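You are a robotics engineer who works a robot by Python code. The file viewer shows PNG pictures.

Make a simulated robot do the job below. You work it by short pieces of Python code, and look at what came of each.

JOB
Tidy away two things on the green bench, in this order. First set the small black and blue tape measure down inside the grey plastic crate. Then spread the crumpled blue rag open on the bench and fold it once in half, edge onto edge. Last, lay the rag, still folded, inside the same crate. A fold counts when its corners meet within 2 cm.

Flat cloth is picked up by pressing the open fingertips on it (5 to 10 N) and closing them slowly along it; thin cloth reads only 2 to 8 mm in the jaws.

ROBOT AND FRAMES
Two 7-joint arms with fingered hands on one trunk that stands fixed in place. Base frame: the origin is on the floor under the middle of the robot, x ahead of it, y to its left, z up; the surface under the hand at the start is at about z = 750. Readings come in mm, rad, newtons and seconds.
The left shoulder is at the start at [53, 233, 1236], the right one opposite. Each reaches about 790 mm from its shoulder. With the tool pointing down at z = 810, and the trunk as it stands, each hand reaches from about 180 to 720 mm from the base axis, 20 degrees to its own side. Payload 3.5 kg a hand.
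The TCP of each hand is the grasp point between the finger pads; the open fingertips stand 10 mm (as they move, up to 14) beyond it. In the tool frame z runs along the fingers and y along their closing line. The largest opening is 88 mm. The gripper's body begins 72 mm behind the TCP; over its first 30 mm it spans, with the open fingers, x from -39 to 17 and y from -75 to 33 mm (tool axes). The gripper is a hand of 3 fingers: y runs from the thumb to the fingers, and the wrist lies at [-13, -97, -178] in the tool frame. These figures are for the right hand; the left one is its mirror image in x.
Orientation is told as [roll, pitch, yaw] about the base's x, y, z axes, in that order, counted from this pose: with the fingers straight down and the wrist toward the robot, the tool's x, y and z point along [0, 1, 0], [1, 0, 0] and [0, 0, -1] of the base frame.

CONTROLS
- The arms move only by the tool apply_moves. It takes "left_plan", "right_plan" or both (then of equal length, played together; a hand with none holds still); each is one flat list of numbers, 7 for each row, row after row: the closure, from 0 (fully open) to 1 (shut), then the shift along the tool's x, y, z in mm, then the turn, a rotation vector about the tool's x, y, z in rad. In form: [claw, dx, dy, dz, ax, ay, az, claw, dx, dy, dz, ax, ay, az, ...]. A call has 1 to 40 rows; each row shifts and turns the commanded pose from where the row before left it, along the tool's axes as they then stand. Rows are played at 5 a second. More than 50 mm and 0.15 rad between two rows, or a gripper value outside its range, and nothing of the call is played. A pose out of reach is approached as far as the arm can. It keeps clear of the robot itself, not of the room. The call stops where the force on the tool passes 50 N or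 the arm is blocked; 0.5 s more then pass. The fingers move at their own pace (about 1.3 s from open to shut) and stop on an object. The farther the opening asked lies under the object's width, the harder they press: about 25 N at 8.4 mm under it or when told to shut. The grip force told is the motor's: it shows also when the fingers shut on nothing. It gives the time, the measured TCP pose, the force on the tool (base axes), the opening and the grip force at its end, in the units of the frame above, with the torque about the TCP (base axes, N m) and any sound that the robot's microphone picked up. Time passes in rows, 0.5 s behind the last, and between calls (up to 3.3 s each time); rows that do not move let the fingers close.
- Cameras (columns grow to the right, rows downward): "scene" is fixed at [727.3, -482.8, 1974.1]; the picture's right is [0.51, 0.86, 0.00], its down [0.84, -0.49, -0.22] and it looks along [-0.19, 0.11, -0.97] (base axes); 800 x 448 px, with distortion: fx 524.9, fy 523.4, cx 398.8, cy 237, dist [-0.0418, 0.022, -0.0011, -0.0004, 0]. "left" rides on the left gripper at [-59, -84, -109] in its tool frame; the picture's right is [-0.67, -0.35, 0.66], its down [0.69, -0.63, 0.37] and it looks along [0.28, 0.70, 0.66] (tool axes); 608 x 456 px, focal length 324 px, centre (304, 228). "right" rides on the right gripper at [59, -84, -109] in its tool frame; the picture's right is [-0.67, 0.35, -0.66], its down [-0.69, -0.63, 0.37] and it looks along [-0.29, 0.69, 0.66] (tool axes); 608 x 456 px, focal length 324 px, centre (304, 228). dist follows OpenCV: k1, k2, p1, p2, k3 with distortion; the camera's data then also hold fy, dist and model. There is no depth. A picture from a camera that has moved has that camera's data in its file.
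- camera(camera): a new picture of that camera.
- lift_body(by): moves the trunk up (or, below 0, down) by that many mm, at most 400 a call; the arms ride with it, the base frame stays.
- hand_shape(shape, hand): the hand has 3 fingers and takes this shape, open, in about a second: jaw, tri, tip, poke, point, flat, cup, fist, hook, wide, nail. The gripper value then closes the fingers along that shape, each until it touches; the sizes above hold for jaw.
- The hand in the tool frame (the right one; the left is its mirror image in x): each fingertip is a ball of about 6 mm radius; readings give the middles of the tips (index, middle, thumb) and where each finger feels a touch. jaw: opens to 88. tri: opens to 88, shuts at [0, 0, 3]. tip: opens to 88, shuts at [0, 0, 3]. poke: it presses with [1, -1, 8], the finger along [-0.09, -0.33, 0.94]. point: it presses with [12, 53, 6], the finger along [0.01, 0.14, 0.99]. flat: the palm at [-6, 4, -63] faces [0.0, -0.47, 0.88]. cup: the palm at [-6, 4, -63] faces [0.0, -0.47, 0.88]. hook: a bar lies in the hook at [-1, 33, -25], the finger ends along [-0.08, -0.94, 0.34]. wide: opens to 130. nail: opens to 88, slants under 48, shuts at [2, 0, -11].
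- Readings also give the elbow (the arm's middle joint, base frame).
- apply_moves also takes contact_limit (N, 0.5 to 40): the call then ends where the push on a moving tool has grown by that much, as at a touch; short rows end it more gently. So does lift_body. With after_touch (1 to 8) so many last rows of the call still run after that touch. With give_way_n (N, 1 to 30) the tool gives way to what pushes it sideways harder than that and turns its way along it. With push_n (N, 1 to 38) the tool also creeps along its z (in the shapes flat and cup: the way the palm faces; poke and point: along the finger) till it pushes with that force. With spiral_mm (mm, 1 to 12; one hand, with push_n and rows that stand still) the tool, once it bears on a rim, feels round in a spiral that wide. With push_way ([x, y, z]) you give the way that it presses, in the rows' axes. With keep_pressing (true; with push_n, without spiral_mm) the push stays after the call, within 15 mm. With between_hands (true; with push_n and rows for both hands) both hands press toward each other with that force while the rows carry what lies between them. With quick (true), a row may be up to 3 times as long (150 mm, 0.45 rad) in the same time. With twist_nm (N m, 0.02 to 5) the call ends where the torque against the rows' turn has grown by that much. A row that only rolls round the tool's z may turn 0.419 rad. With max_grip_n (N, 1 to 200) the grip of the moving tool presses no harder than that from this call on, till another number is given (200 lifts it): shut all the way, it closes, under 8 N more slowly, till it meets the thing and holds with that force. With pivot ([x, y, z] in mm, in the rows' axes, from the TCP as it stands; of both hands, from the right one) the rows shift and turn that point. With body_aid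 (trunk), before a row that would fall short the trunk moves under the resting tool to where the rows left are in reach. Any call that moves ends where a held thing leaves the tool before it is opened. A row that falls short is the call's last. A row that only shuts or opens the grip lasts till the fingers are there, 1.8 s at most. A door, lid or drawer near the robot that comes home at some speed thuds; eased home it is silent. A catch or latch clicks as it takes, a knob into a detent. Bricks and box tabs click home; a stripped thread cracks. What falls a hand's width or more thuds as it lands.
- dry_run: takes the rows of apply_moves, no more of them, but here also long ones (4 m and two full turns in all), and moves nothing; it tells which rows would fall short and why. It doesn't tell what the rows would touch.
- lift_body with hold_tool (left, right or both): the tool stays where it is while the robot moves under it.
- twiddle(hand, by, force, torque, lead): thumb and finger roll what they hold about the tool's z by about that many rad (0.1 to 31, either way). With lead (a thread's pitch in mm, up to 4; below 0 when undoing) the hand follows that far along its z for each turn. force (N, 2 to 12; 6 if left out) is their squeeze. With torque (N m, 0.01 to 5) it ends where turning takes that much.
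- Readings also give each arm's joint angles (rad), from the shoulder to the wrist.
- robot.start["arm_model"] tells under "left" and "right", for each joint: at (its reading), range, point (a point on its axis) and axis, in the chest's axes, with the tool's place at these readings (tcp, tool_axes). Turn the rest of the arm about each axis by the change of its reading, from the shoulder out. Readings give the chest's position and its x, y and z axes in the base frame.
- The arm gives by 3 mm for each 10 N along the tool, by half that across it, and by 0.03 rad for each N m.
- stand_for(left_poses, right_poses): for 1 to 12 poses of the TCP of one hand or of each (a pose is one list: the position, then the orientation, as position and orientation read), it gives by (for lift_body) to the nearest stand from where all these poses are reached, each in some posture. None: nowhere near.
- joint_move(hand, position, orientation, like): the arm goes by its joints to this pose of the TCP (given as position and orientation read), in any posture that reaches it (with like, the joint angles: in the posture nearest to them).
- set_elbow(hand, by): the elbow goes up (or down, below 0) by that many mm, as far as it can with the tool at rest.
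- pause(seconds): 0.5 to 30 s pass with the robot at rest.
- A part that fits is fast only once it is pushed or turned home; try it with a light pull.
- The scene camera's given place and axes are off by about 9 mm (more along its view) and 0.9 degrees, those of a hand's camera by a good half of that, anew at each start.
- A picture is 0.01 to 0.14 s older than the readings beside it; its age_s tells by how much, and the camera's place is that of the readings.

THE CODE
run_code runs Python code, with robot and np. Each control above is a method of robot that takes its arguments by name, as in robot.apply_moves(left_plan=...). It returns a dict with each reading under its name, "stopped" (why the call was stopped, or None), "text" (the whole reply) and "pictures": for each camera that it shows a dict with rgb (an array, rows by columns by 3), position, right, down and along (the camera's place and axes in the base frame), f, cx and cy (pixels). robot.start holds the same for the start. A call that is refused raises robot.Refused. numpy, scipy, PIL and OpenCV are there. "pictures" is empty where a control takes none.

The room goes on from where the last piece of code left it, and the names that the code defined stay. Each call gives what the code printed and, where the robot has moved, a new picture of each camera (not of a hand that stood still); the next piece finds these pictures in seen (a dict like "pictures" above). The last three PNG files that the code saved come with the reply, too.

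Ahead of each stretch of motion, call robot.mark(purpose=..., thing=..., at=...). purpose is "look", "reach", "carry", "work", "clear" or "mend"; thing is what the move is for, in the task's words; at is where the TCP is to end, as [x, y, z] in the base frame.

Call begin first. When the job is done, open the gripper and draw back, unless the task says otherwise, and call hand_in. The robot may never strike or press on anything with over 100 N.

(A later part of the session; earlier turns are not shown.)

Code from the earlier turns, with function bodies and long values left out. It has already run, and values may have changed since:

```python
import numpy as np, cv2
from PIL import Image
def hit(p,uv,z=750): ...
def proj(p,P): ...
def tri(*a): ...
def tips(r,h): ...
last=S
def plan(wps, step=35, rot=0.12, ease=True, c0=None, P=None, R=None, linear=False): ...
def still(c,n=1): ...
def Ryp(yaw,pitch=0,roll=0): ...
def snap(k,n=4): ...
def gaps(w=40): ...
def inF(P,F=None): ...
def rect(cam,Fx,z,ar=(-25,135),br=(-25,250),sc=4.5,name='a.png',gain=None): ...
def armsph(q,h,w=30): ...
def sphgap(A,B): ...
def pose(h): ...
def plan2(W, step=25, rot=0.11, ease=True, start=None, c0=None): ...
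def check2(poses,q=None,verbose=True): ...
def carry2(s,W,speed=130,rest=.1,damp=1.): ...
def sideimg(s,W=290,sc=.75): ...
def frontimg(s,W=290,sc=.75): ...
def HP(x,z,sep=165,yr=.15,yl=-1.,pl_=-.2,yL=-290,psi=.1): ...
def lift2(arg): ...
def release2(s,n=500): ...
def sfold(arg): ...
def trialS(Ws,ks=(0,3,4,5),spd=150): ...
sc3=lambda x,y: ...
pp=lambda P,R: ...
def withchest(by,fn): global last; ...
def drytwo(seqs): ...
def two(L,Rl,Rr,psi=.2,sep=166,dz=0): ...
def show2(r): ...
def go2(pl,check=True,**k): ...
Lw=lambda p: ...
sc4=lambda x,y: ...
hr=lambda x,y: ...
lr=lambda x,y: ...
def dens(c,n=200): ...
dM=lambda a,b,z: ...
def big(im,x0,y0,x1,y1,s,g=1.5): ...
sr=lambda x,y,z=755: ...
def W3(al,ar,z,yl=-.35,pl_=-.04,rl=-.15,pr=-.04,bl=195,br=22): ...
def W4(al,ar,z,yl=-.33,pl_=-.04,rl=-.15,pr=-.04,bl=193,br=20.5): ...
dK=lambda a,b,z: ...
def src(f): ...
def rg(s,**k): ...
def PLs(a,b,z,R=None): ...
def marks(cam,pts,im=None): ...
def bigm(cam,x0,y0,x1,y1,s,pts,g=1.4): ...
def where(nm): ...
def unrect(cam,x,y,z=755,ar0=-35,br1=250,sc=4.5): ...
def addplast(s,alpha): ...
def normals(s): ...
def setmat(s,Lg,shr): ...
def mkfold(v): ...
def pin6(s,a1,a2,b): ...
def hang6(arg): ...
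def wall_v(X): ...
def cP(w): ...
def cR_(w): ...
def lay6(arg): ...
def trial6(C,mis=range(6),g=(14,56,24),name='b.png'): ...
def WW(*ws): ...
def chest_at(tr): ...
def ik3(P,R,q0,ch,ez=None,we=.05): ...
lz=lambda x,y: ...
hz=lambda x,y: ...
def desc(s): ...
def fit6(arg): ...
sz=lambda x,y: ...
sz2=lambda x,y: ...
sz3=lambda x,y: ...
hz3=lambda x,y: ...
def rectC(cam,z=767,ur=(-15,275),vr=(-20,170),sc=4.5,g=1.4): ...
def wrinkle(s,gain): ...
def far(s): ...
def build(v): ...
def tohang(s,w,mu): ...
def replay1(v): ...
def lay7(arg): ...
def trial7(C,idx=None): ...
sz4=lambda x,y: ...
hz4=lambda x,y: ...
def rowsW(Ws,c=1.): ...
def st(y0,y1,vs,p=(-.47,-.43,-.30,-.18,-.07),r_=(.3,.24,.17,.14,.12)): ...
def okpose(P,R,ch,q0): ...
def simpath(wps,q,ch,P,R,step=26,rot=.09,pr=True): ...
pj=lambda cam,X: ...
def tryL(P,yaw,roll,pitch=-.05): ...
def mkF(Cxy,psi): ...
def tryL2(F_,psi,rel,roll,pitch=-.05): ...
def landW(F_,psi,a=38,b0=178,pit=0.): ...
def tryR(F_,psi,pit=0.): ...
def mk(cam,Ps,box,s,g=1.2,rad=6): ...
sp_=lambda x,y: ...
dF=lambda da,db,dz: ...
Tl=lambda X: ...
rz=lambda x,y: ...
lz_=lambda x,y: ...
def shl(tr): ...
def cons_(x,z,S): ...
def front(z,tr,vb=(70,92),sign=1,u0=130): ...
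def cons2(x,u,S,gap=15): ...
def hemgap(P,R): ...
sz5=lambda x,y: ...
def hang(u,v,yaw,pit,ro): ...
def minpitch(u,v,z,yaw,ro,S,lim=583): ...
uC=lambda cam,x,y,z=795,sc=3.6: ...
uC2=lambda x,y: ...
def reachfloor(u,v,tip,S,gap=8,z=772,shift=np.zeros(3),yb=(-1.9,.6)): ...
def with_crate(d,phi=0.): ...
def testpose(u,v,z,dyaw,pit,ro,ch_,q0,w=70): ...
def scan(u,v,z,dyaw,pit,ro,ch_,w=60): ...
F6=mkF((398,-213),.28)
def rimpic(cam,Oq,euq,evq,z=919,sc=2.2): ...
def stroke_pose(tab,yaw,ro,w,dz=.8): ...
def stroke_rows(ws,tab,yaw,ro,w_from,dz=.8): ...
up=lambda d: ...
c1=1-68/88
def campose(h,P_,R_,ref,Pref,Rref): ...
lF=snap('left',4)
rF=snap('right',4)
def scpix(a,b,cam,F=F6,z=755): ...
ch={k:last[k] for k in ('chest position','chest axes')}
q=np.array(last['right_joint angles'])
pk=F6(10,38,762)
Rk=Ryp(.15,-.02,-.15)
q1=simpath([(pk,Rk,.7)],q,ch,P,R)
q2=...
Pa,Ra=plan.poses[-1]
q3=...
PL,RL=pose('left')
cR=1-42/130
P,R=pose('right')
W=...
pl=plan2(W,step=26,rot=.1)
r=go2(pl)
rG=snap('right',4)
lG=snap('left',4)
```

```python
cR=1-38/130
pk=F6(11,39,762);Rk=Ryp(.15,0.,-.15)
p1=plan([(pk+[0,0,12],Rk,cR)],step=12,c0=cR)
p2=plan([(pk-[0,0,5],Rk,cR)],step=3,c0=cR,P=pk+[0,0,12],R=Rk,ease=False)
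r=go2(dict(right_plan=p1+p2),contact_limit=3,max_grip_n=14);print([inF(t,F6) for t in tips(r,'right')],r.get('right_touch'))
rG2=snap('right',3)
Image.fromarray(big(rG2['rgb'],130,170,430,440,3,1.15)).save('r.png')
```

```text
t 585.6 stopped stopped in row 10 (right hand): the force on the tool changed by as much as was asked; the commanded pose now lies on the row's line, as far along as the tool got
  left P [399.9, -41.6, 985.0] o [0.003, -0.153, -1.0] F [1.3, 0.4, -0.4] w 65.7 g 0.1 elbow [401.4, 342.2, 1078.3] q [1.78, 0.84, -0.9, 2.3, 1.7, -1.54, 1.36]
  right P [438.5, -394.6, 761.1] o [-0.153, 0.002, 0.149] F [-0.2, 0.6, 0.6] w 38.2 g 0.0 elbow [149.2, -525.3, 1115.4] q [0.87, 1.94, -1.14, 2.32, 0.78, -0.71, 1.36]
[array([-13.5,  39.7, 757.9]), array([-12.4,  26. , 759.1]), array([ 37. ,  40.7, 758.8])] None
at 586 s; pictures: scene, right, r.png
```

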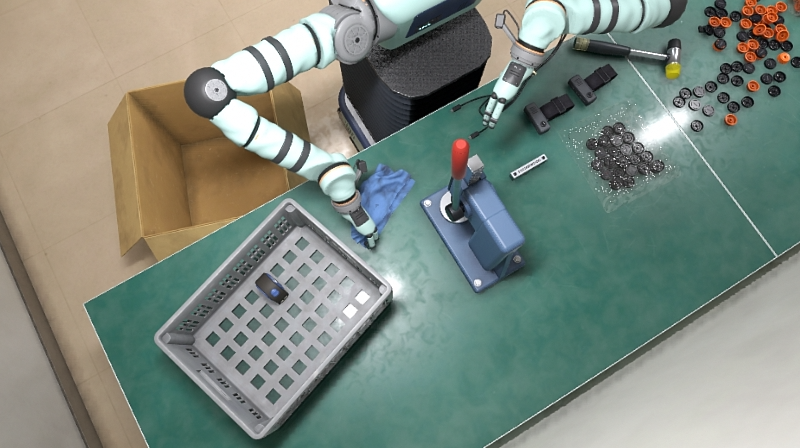

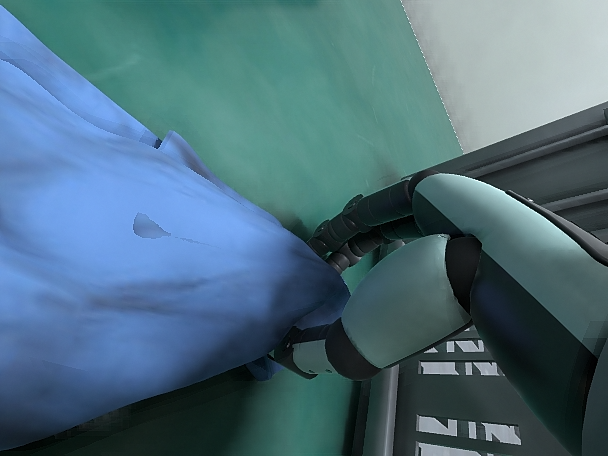

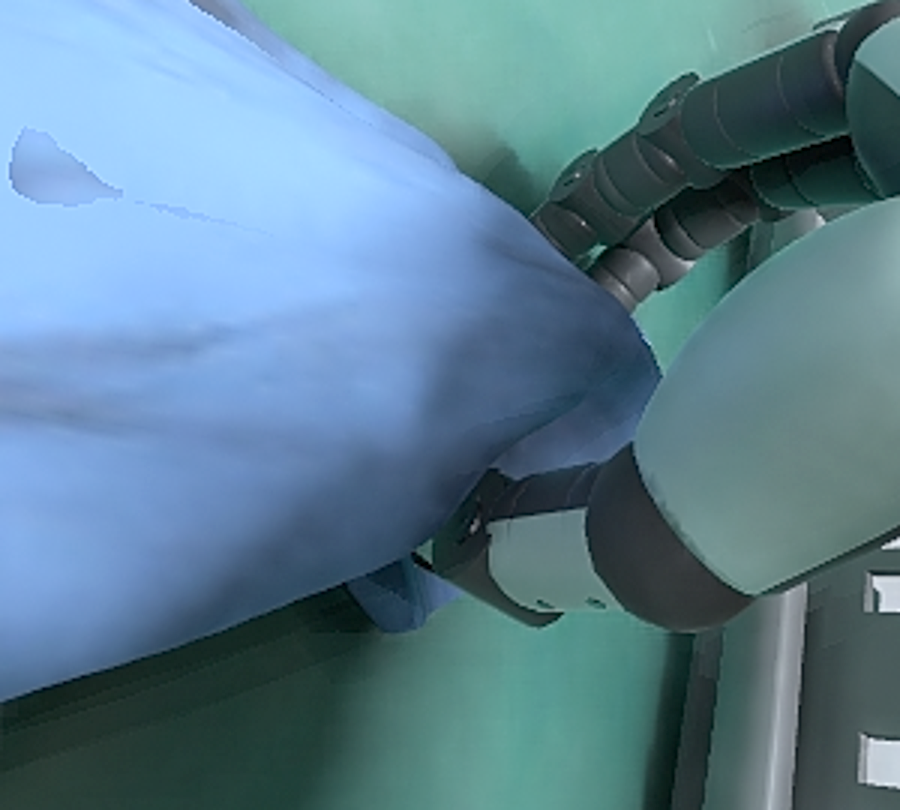

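```python
rows=sum([still(1-w/130) for w in (33,28,23,18,13,8,4)],[])+still(1.,3)
r=go2(dict(right_plan=rows),push_n=3,max_grip_n=14);print([inF(t,F6) for t in tips(r,'right')],r.get('right_touch'))
rG2=snap('right',3);sG=snap('scene',3);lG=snap('left',3)
Image.fromarray(big(rG2['rgb'],130,170,430,440,3,1.15)).save('r.png')
Image.fromarray(big(lG['rgb'],400,80,590,230,6,1.15)).save('l.png')
rect(sG,F6,755,ar=(-40,150),br=(-30,270),sc=4,name='b.png');
```

```text
t 589.8 stopped None
  left P [399.8, -41.4, 985.0] o [0.003, -0.153, -1.0] F [0.3, -0.3, 0.5] w 65.7 g 0.0 elbow [401.4, 342.2, 1078.3] q [1.78, 0.84, -0.9, 2.3, 1.7, -1.54, 1.35]
  right P [438.9, -395.3, 760.9] o [-0.151, 0.002, 0.149] F [-0.2, 0.3, 3.7] w 6.9 g 13.9 elbow [150.7, -528.2, 1116.4] q [0.87, 1.93, -1.14, 2.31, 0.78, -0.71, 1.36]
[array([  3.1,  41.1, 757.8]), array([  4.5,  27.4, 760. ]), array([ 13.9,  37.1, 759.7])] None
at 590 s; pictures: scene, right, r.png, l.png, b.png
```

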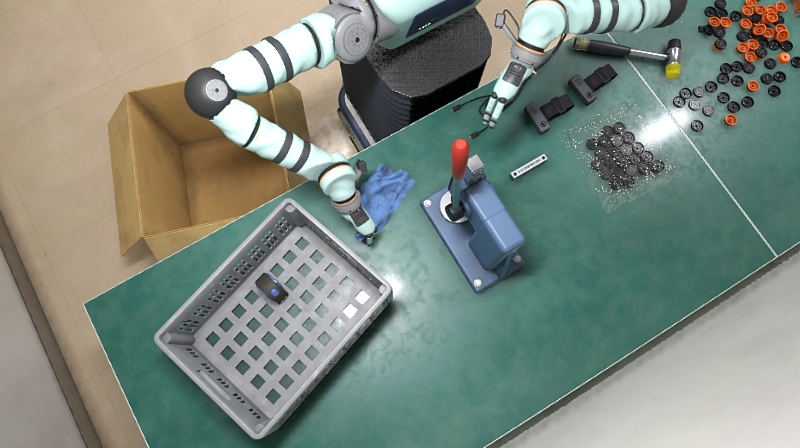

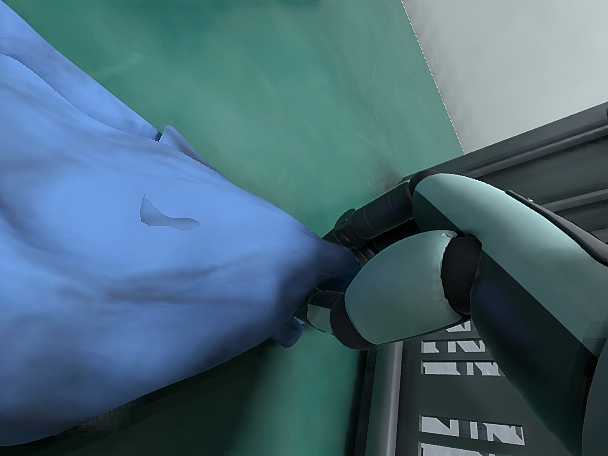

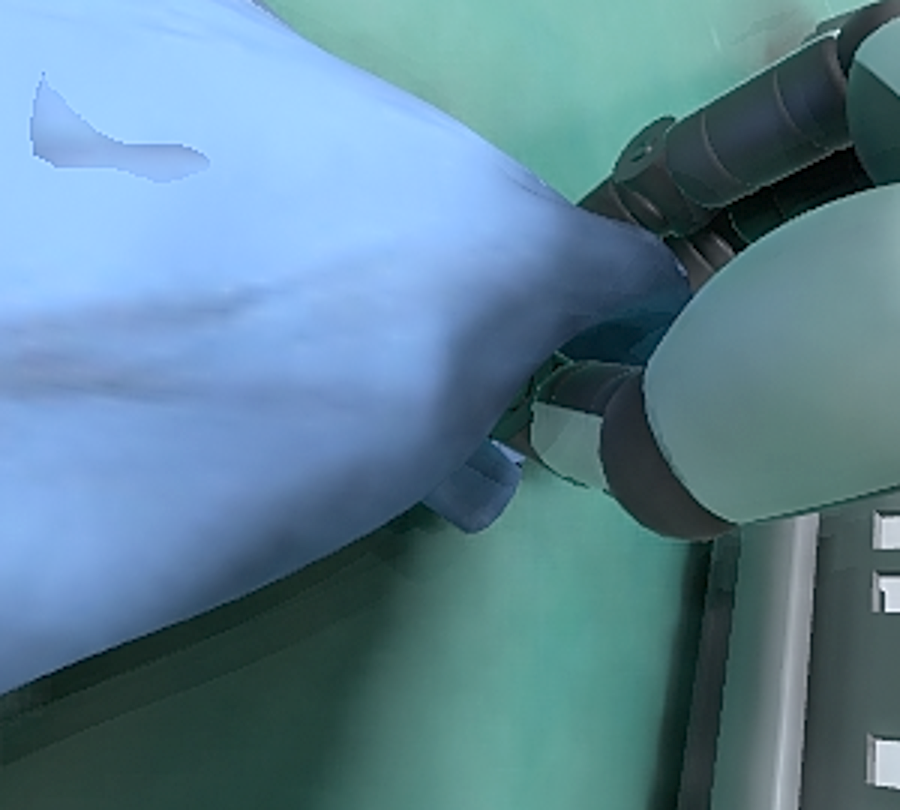

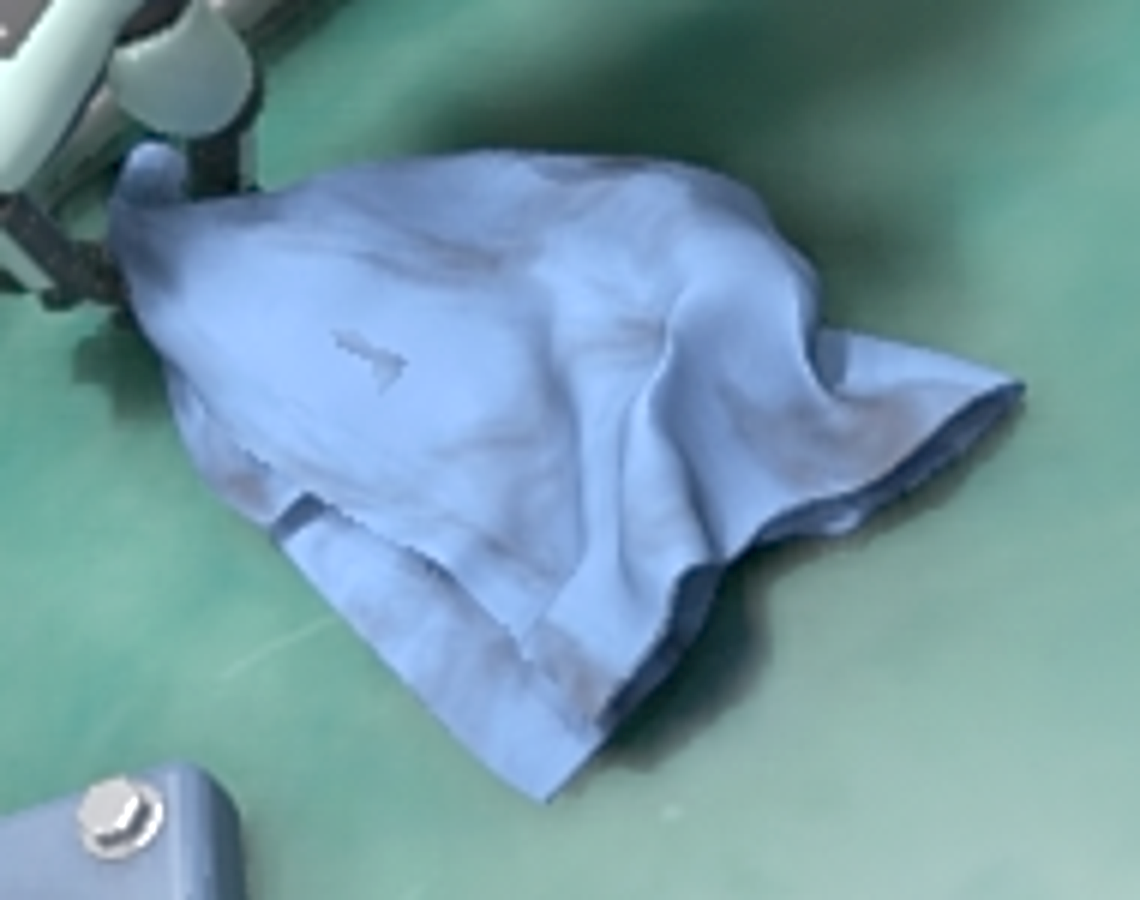

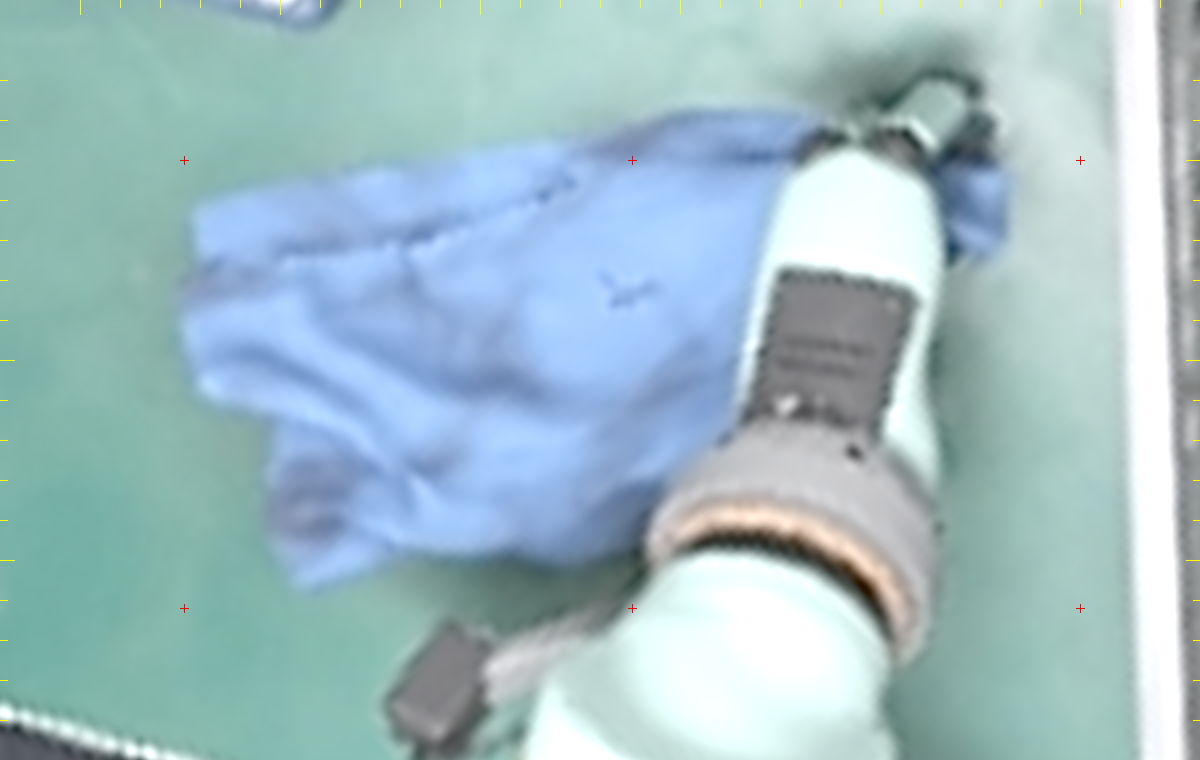

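```python
q=np.array(last['right_joint angles']);P,R=pose('right')
wps=[(P+[-5,12,45],Ryp(.15,0,-.13),1.),(np.array([424,-374,880.]),Ryp(.1,0,-.08),1.),(np.array([420,-392,935.]),Ryp(-.08,.03,0),1.),(np.array([420,-412,958.]),Ryp(-.28,.05,0),1.)]
q2=simpath(wps,q,ch,P,R,step=16,rot=.07);print(gaps(10))
robot.mark(purpose='mend',thing='blue rag',at=[382.,-240.,795.])
r=go2(dict(right_plan=plan(wps,step=16,rot=.07,c0=1.)))
rH=snap('right',3);sH=snap('scene',3);lH=snap('left',3)
Image.fromarray(big(lH['rgb'],330,0,560,200,5,1.15)).save('l.png')
Image.fromarray(big(sH['rgb'],320,160,440,270,8,1.15)).save('s.png')
```

```text
n 16 err 0.0 press 189 wall 53 margin 0.08 hand 33 elbow [[151, -526, 1117], [118, -511, 1163], [77, -487, 1200], [65, -472, 1218]] ([65, -472, 1218], 293) [ 1.01  2.38 -0.77  2.3   1.92 -0.94  1.14]
[33, 37, 40, 43, 48, 54, 58, 62, 63, 59, 56, 51, 47, 44, 42, 40]
t 593.4 stopped None
  left P [399.8, -41.6, 985.1] o [0.003, -0.153, -1.0] F [-0.4, -0.4, -0.2] w 65.7 g 0.1 elbow [401.4, 342.2, 1078.3] q [1.78, 0.84, -0.9, 2.3, 1.7, -1.54, 1.35]
  right P [419.0, -411.5, 957.1] o [0.002, 0.049, -0.273] F [-0.4, 0.5, 0.8] w 6.9 g 13.9 elbow [60.2, -465.4, 1221.3] q [1.02, 2.4, -0.76, 2.31, 1.94, -0.92, 1.12]
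at 595 s; pictures: scene, right, l.png, s.png
```

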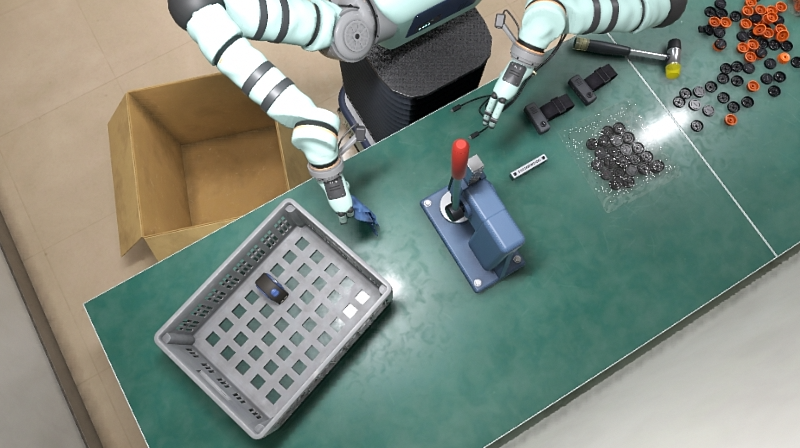

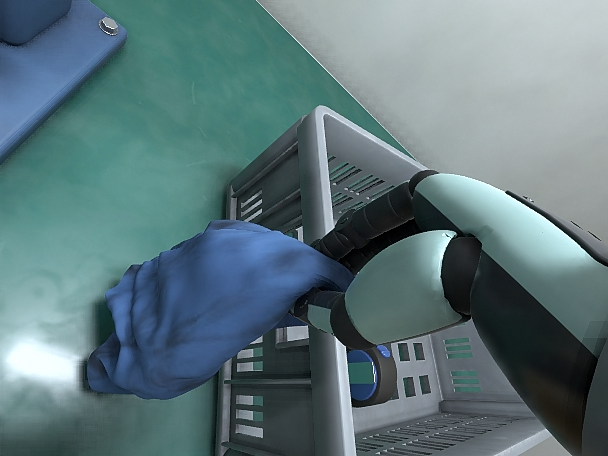

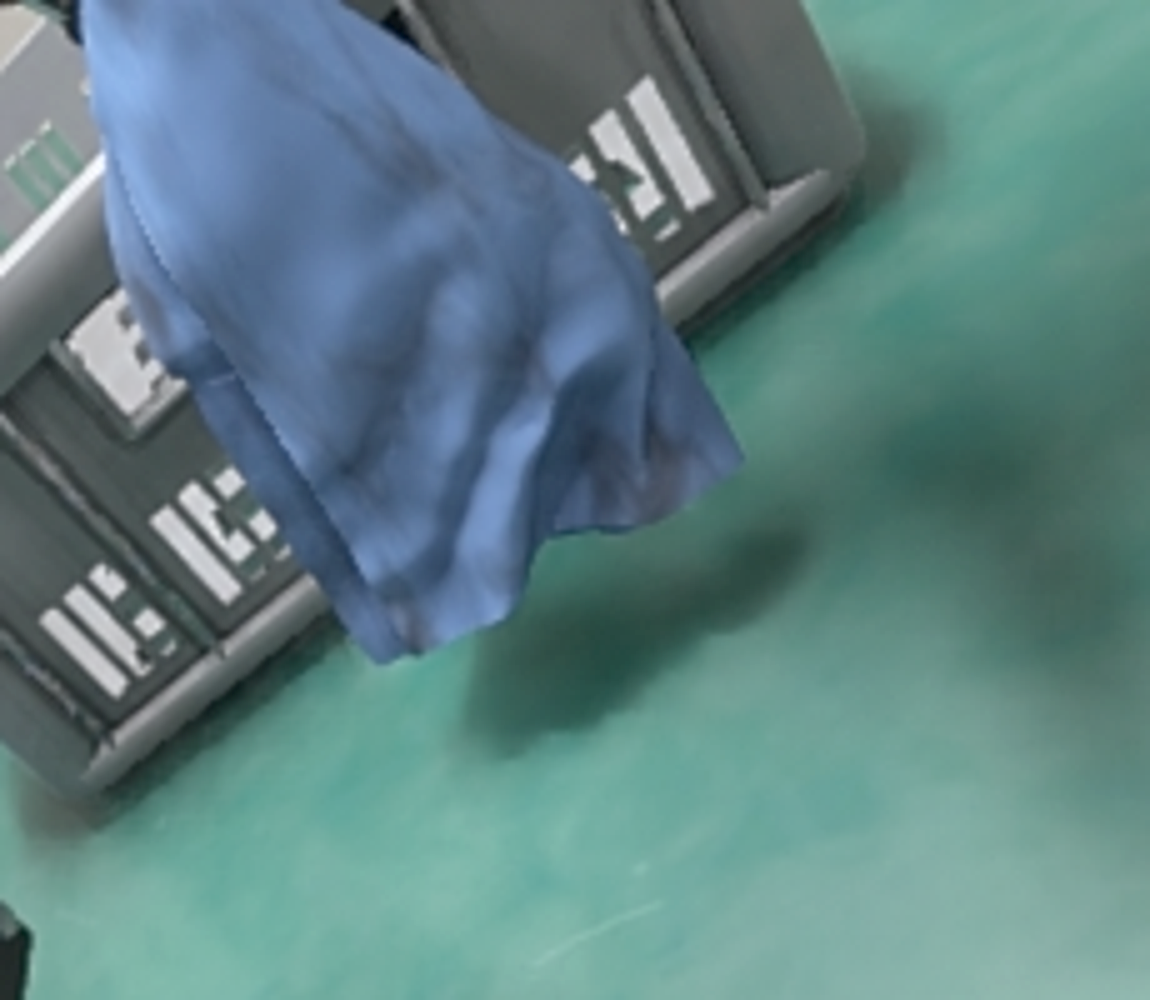

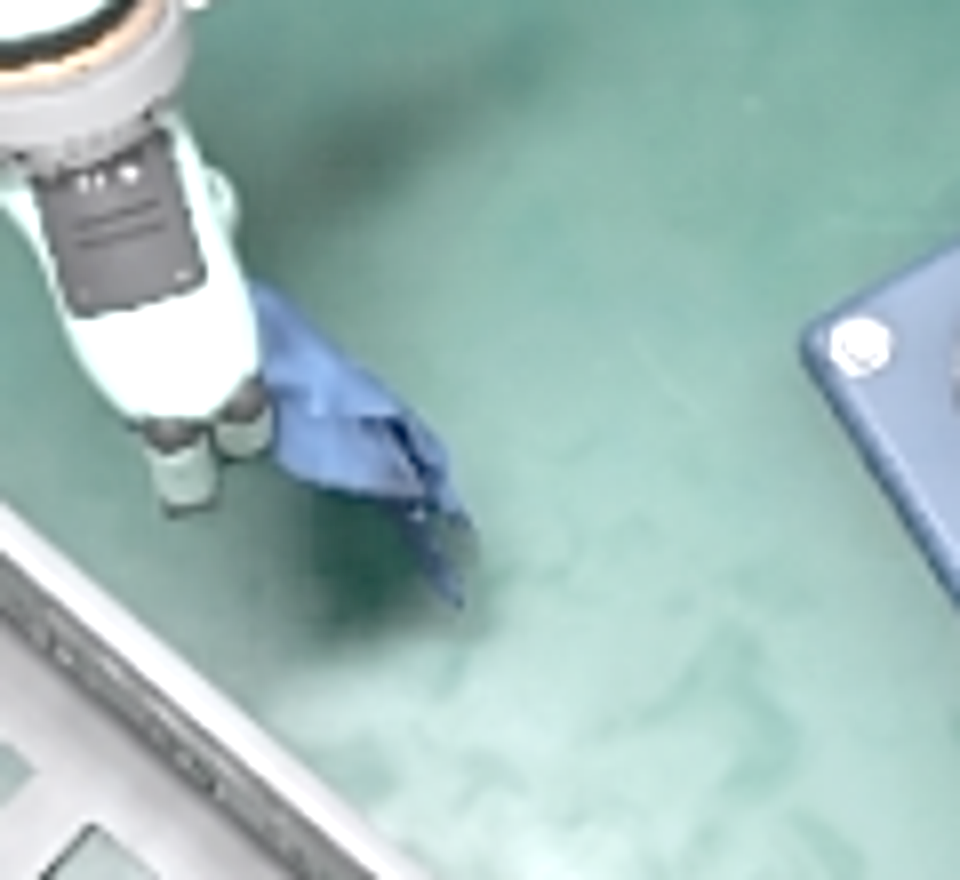

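```python
print('C',tri((lH,(406,132.6)),(sH,(377.8,236))))
Image.fromarray(big(rH['rgb'],70,200,270,410,5,1.2)).save('r.png')
for z in (765,775,785,795):
    X=hit(lH,(479,92),z);print(z,X.round(),np.round(proj(rH,X[None])).ravel(),np.round(proj(sH,X[None])).ravel())
for z in (765,775,785,795):
    X=hit(lH,(432,123),z);print('arch',z,X.round(),np.round(proj(rH,X[None])).ravel())
```

```text
C (array([ 468.75, -369.06,  781.28]), [0.8, 0.8])
765 [ 372. -394.  765.] [115. 391.] [349. 209.]
775 [ 370. -382.  775.] [ 99. 391.] [353. 205.]
785 [ 367. -369.  785.] [ 80. 390.] [357. 200.]
795 [ 365. -356.  795.] [ 59. 389.] [361. 195.]
arch 765 [ 438. -381.  765.] [139. 304.]
arch 775 [ 433. -369.  775.] [125. 302.]
arch 785 [ 429. -356.  785.] [109. 299.]
arch 795 [ 424. -344.  795.] [ 92. 295.]
at 595 s; pictures: r.png
```

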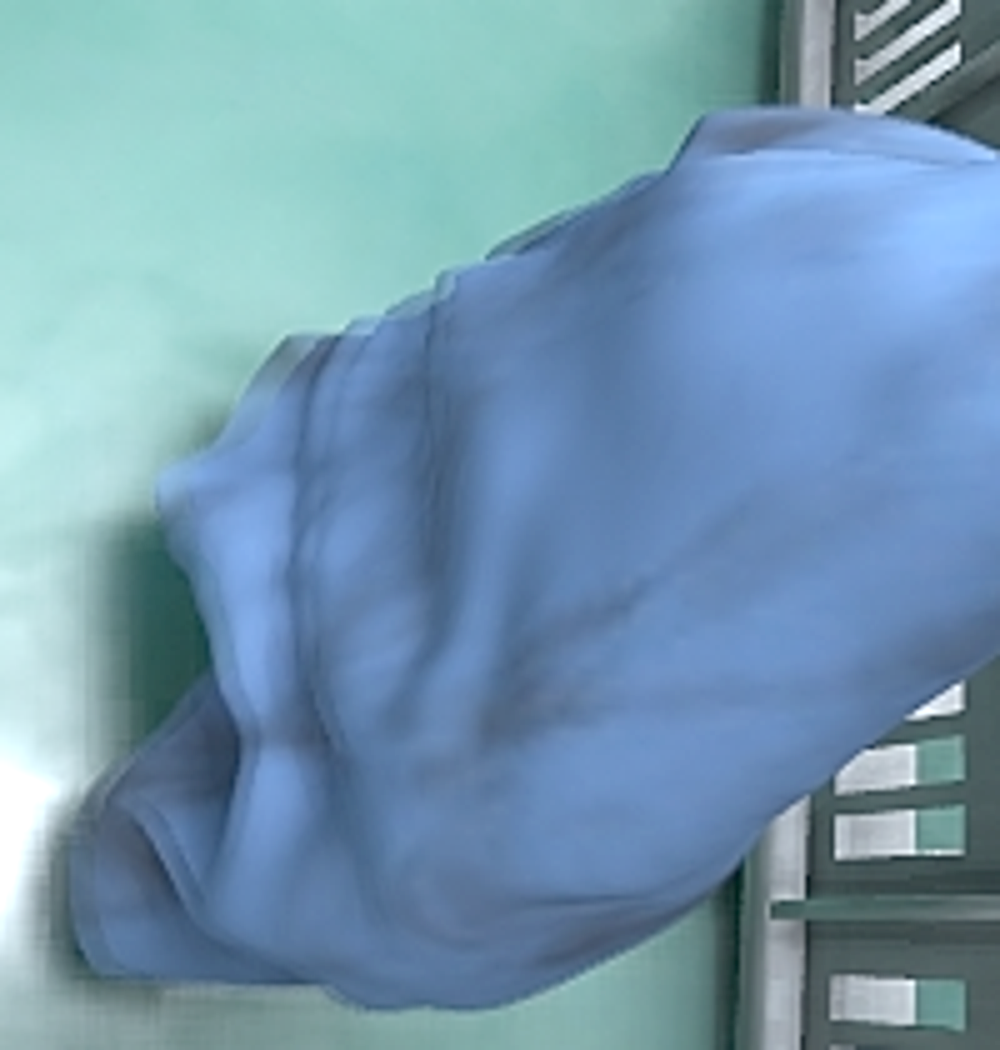

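```python
q=np.array(last['right_joint angles']);P,R=pose('right')
wps=[(np.array([419,-434,944.]),Ryp(-.14,.08,-.28),1.)]
q2=simpath(wps,q,ch,P,R,step=12,rot=.07);print(gaps(10))
Pa,Ra=plan.poses[-1]
d=np.array([np.cos(1.83),np.sin(1.83),0]);S=np.array([419,-434,0.])
def flip_wps(S,d,tab): return [(S+d*s+[0,0,751+h],Ryp(yw,pit,ro),1.) for s,h,yw,pit,ro in tab]
tab=[(6,174,-.14,.1,-.28),(35,165,-.14,.14,-.28),(62,158,-.14,.2,-.28),(82,140,-.14,.26,-.28),(108,115,-.14,.33,-.28),(140,88,-.14,.4,-.26),(172,63,-.14,.45,-.24),(200,45,-.14,.47,-.2)]
q3=simpath(flip_wps(S,d,tab),q2,ch,Pa,Ra,step=14,rot=.07);print(gaps(10))
r=go2(dict(right_plan=plan(wps,step=12,rot=.07,c0=1.)))
rH=snap('right',3);sH=snap('scene',3);lH=snap('left',3)
Image.fromarray(big(lH['rgb'],330,0,560,200,5,1.15)).save('l.png')
Image.fromarray(big(sH['rgb'],320,160,440,270,8,1.15)).save('s.png')
```

```text
n 6 err 0.0 press 174 wall 187 margin 0.18 hand 17 elbow [[66, -472, 1219], [85, -478, 1215]] ([85, -478, 1215], 289) [ 0.91  2.33 -0.68  2.31  1.77 -1.08  1.08]
[38, 33, 28, 24, 19, 17]
 n 20 err 0.0 press 68 wall 43 margin 0.06 hand 12 elbow [[89, -480, 1212], [130, -502, 1178], [200, -525, 1070], [249, -507, 1019]] ([275, -490, 990], 254) [ 1.06  1.3  -0.83  2.45  1.98 -2.19  2.13]
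[12, 13, 24, 39, 53, 66, 76, 85, 92, 101, 99, 95, 87, 76, 66, 55, 45, 38, 33, 31]
t 597.1 stopped None
  left P [399.9, -41.5, 985.1] o [0.003, -0.153, -1.0] F [0.6, -1.0, -0.3] w 65.7 g 0.0 elbow [401.4, 342.2, 1078.3] q [1.78, 0.84, -0.9, 2.3, 1.7, -1.54, 1.35]
  right P [420.6, -433.6, 943.1] o [-0.28, 0.079, -0.141] F [-0.1, 1.1, -0.3] w 6.9 g 13.4 elbow [83.1, -473.3, 1217.1] q [0.9, 2.35, -0.66, 2.32, 1.78, -1.07, 1.08]
at 598 s; pictures: scene, right, l.png, s.png
```

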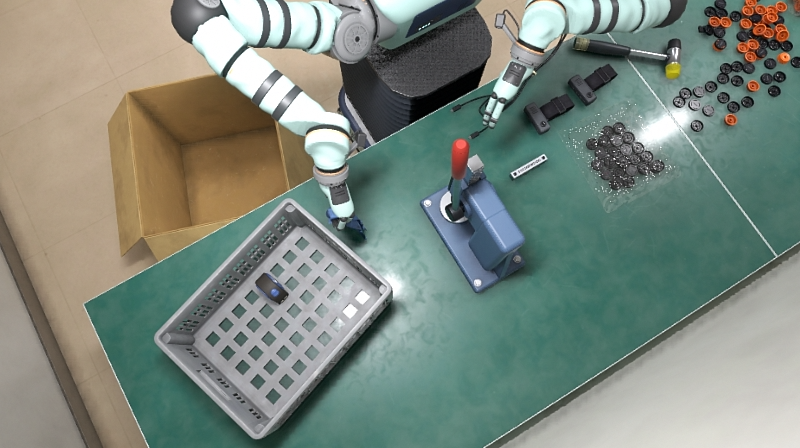

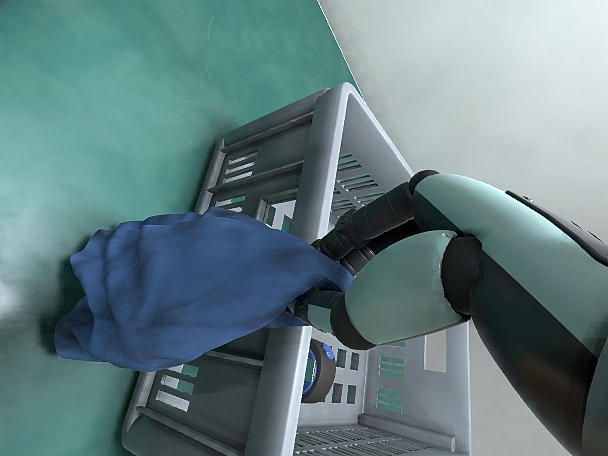

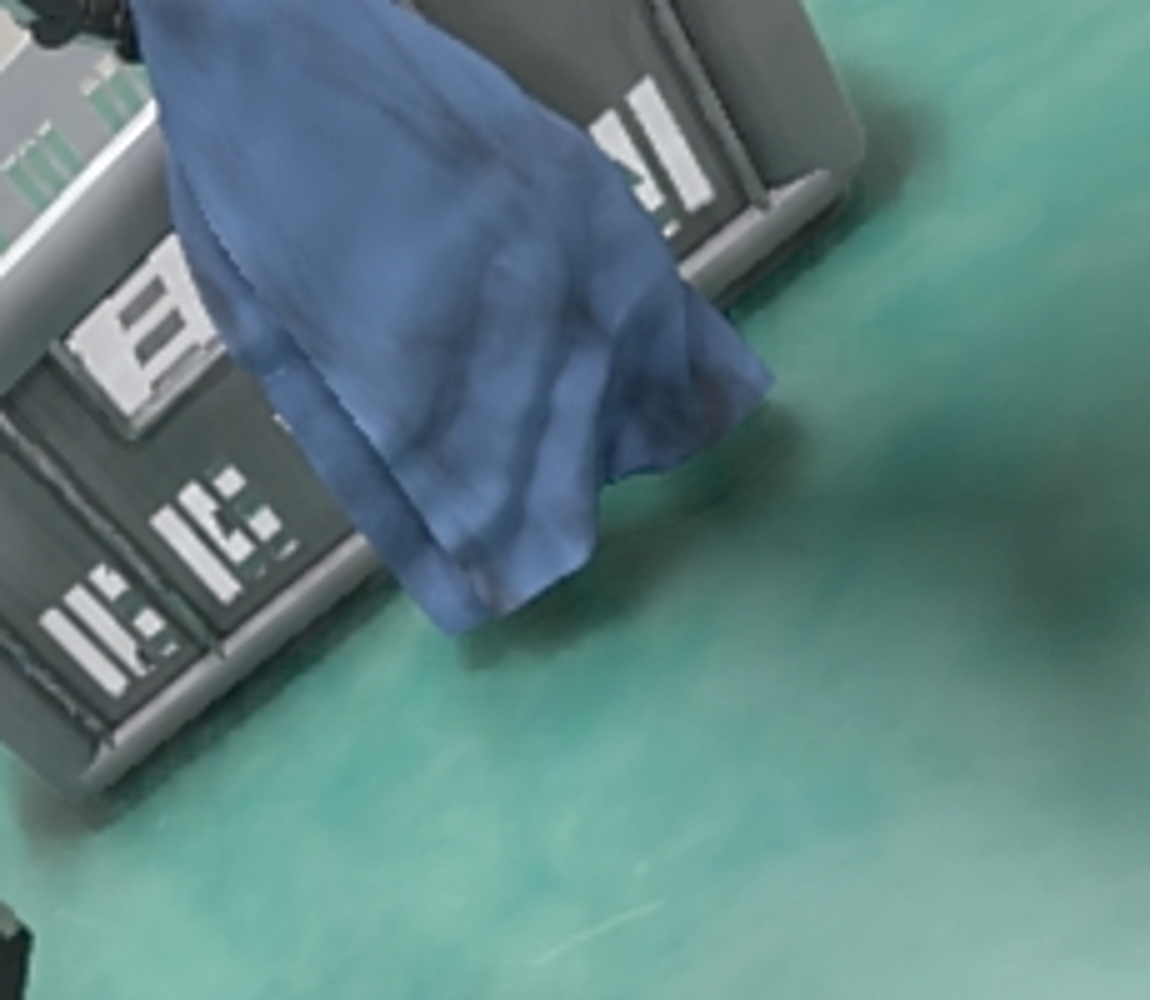

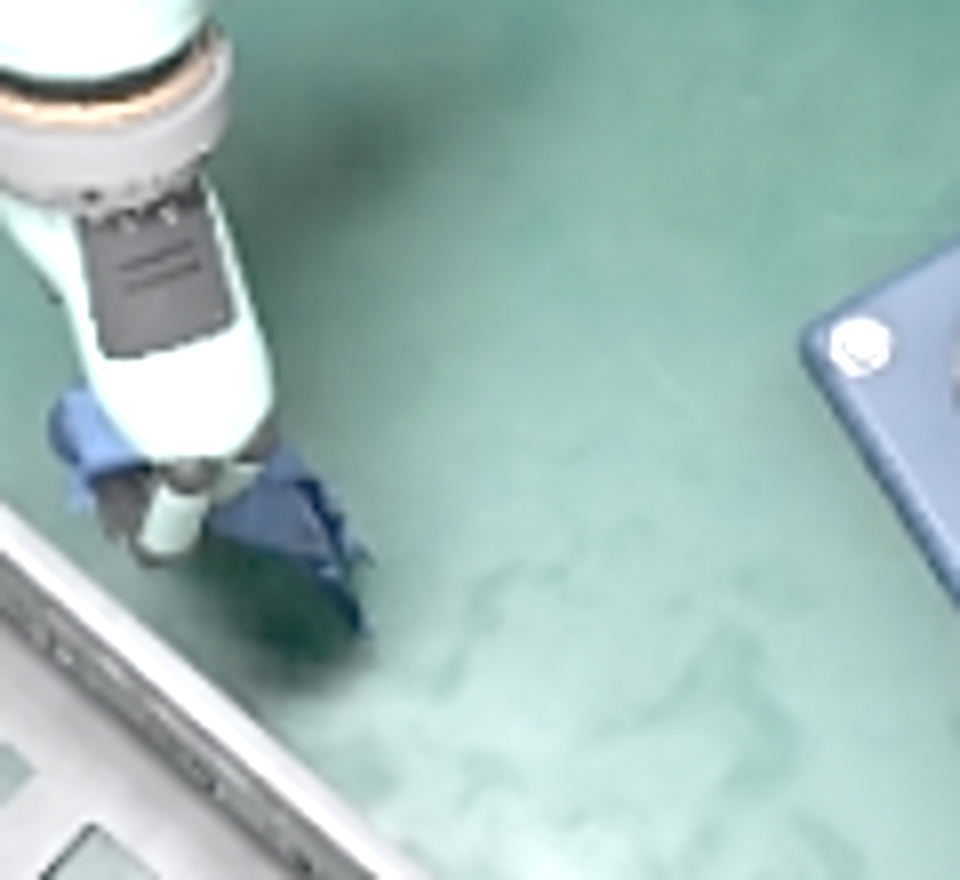

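```python
print('C',tri((lH,(330+455/5,635/5)),(sH,(320+365/8,160+635/8))))
print('cc',tri((lH,(330+773/5,382/5)),(rH,(59,357))))
print('arch',tri((lH,(330+590/5,560/5)),(rH,(70,257))))
```

```text
C (array([ 456.89, -395.56,  757.28]), [1.8, 1.8])
cc (array([ 363.37, -427.1 ,  758.93]), [0.1, 0.1])
arch (array([ 416.35, -386.62,  765.43]), [2.4, 2.4])
at 598 s; pictures: none, as the robot has not moved
```

```python
q=np.array(last['right_joint angles']);P,R=pose('right')
d=np.array([np.cos(1.84),np.sin(1.84),0]);S=np.array([420,-434,0.])
tab=[(7,179,-.14,.09,-.28),(28,172,-.14,.12,-.28),(52,164,-.14,.16,-.28),(74,148,-.14,.22,-.28)]
wps=flip_wps(S,d,tab)
q3=simpath(wps,q,ch,P,R,step=10,rot=.07);print(gaps(10))
r=go2(dict(right_plan=plan(wps,step=10,rot=.07,c0=1.)))
rH=snap('right',3);sH=snap('scene',3);lH=snap('left',3)
Image.fromarray(big(lH['rgb'],330,0,560,200,5,1.15)).save('l.png')
Image.fromarray(big(sH['rgb'],320,160,440,270,8,1.15)).save('s.png')
```

```text
n 10 err 0.0 press 131 wall 178 margin 0.09 hand 14 elbow [[89, -479, 1214], [115, -491, 1198]] ([148, -514, 1150], 261) [ 0.66  1.99 -0.29  2.42  1.86 -1.57  1.48]
[14, 15, 23, 33, 42, 52, 61, 69, 76, 80]
t 600.4 stopped None
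  left P [399.8, -41.6, 985.1] o [0.003, -0.154, -1.0] F [0.0, 0.0, -0.9] w 65.7 g 0.0 elbow [401.4, 342.2, 1078.3] q [1.78, 0.84, -0.9, 2.3, 1.7, -1.54, 1.35]
  right P [400.9, -363.3, 900.7] o [-0.282, 0.219, -0.142] F [0.0, 0.1, -0.2] w 6.9 g 13.9 elbow [143.4, -509.6, 1158.2] q [0.62, 2.04, -0.25, 2.43, 1.87, -1.54, 1.48]
at 601 s; pictures: scene, right, l.png, s.png
```

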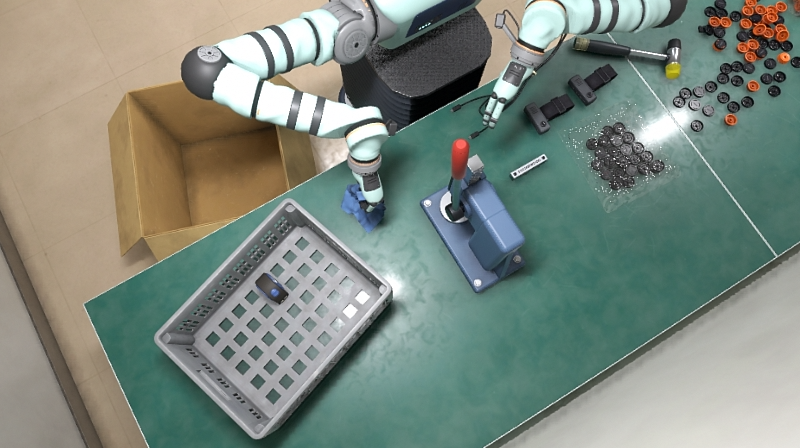

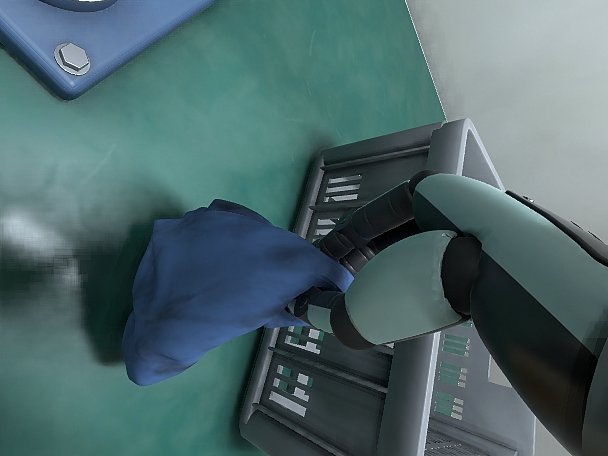

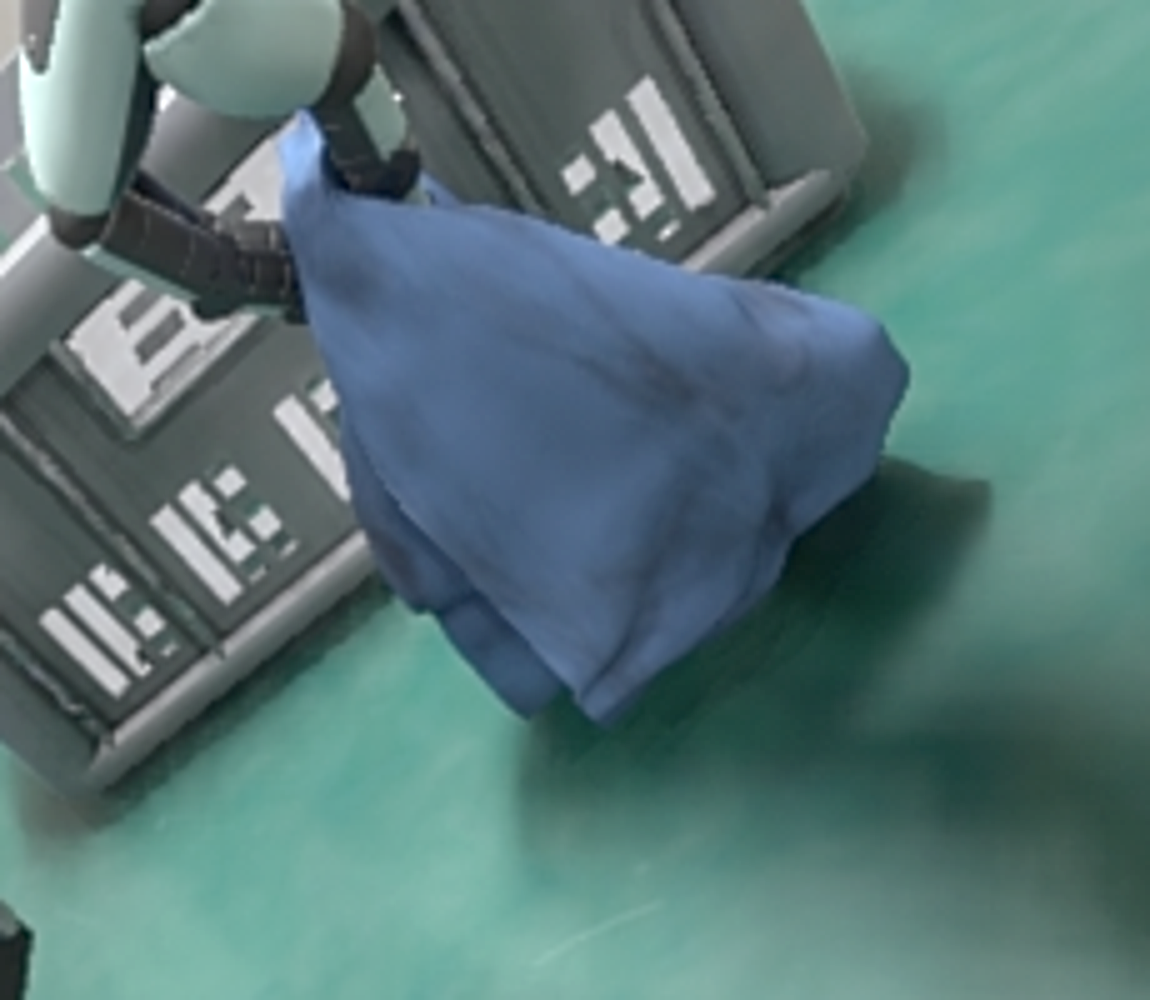

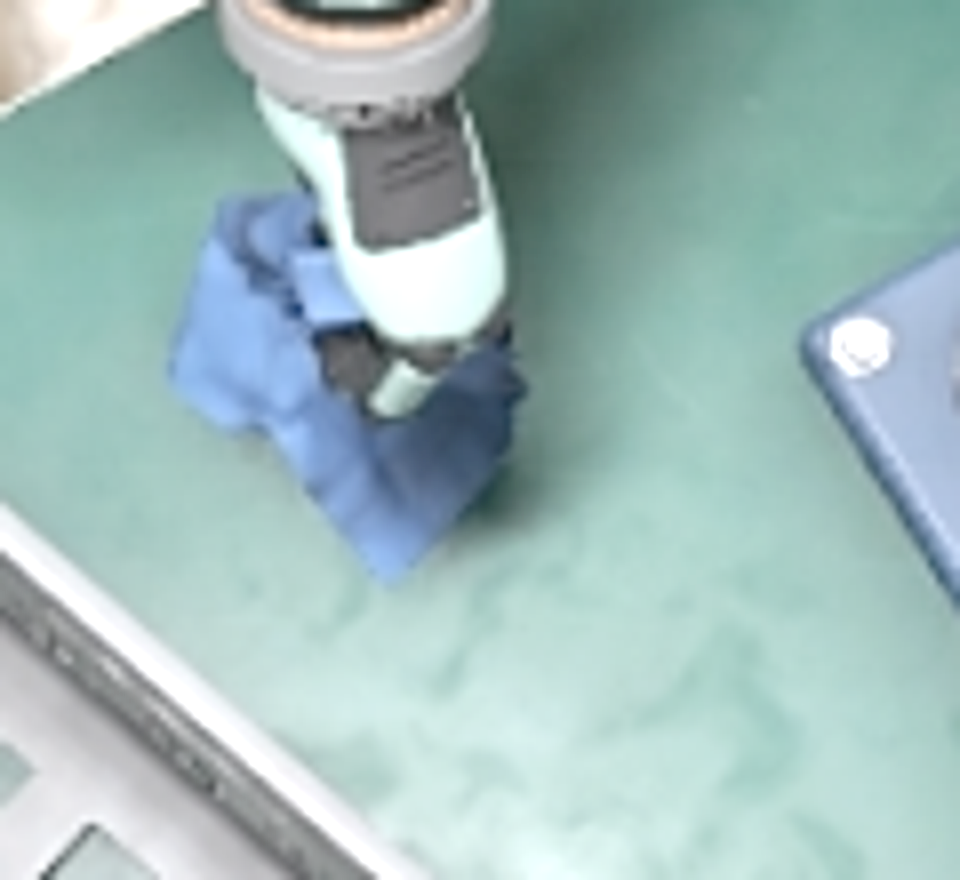

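```python
print(hit(sH,(320+390/8,160+585/8),755).round(),hit(sH,(320+172/8,160+375/8),755).round())
q=np.array(last['right_joint angles']);P,R=pose('right')
for tab in ([(102,122,-.14,.32,-.28),(132,96,-.14,.41,-.28),(162,72,-.14,.48,-.28),(190,52,-.14,.52,-.28),(212,38,-.14,.55,-.28)],
            [(102,122,-.1,.32,-.3),(132,96,-.05,.41,-.35),(162,72,0,.47,-.4),(190,52,0.05,.5,-.42),(212,38,.05,.52,-.42)]):
    wps=flip_wps(S,d,tab)
    q3=simpath(wps,q,ch,P,R,step=12,rot=.07);print(gaps(10))
    print(robot.dry_run(right_plan=plan(wps,step=12,rot=.07,c0=1.))['text'][:300])
    print(sphgap(armsph(np.array(last['left_joint angles']),'left'),armsph(q3,'right')))
```

```text
[ 445. -382.  755.] [ 355. -406.  755.]
 n 16 err 0.0 press 53 wall 29 margin 0.08 hand 21 elbow [[155, -519, 1134], [217, -521, 1049], [264, -499, 1010], [300, -471, 981]] ([300, -471, 981], 269) [ 1.14  1.21 -0.93  2.39  2.1  -2.32  2.21]
[83, 90, 97, 101, 97, 91, 84, 78, 68, 58, 49, 41, 35, 29, 23, 21]
every row is in reach
right fingertips at the last pose, as now bent (base frame): [[367.0, -226.0, 780.0], [368.0, -239.0, 784.0], [358.0, -228.0, 789.0]]
84
 n 16 err 0.0 press 66 wall 33 margin 0.06 hand 23 elbow [[155, -519, 1133], [223, -519, 1045], [281, -489, 1007], [320, -453, 982]] ([320, -453, 982], 258) [ 1.23  1.15 -1.05  2.43  2.1  -2.46  2.17]
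[83, 91, 99, 99, 94, 89, 80, 72, 65, 55, 46, 39, 35, 30, 25, 23]
every row is in reach
right fingertips at the last pose, as now bent (base frame): [[367.0, -226.0, 780.0], [371.0, -237.0, 785.0], [359.0, -229.0, 789.0]]
67
at 601 s; pictures: scene
```

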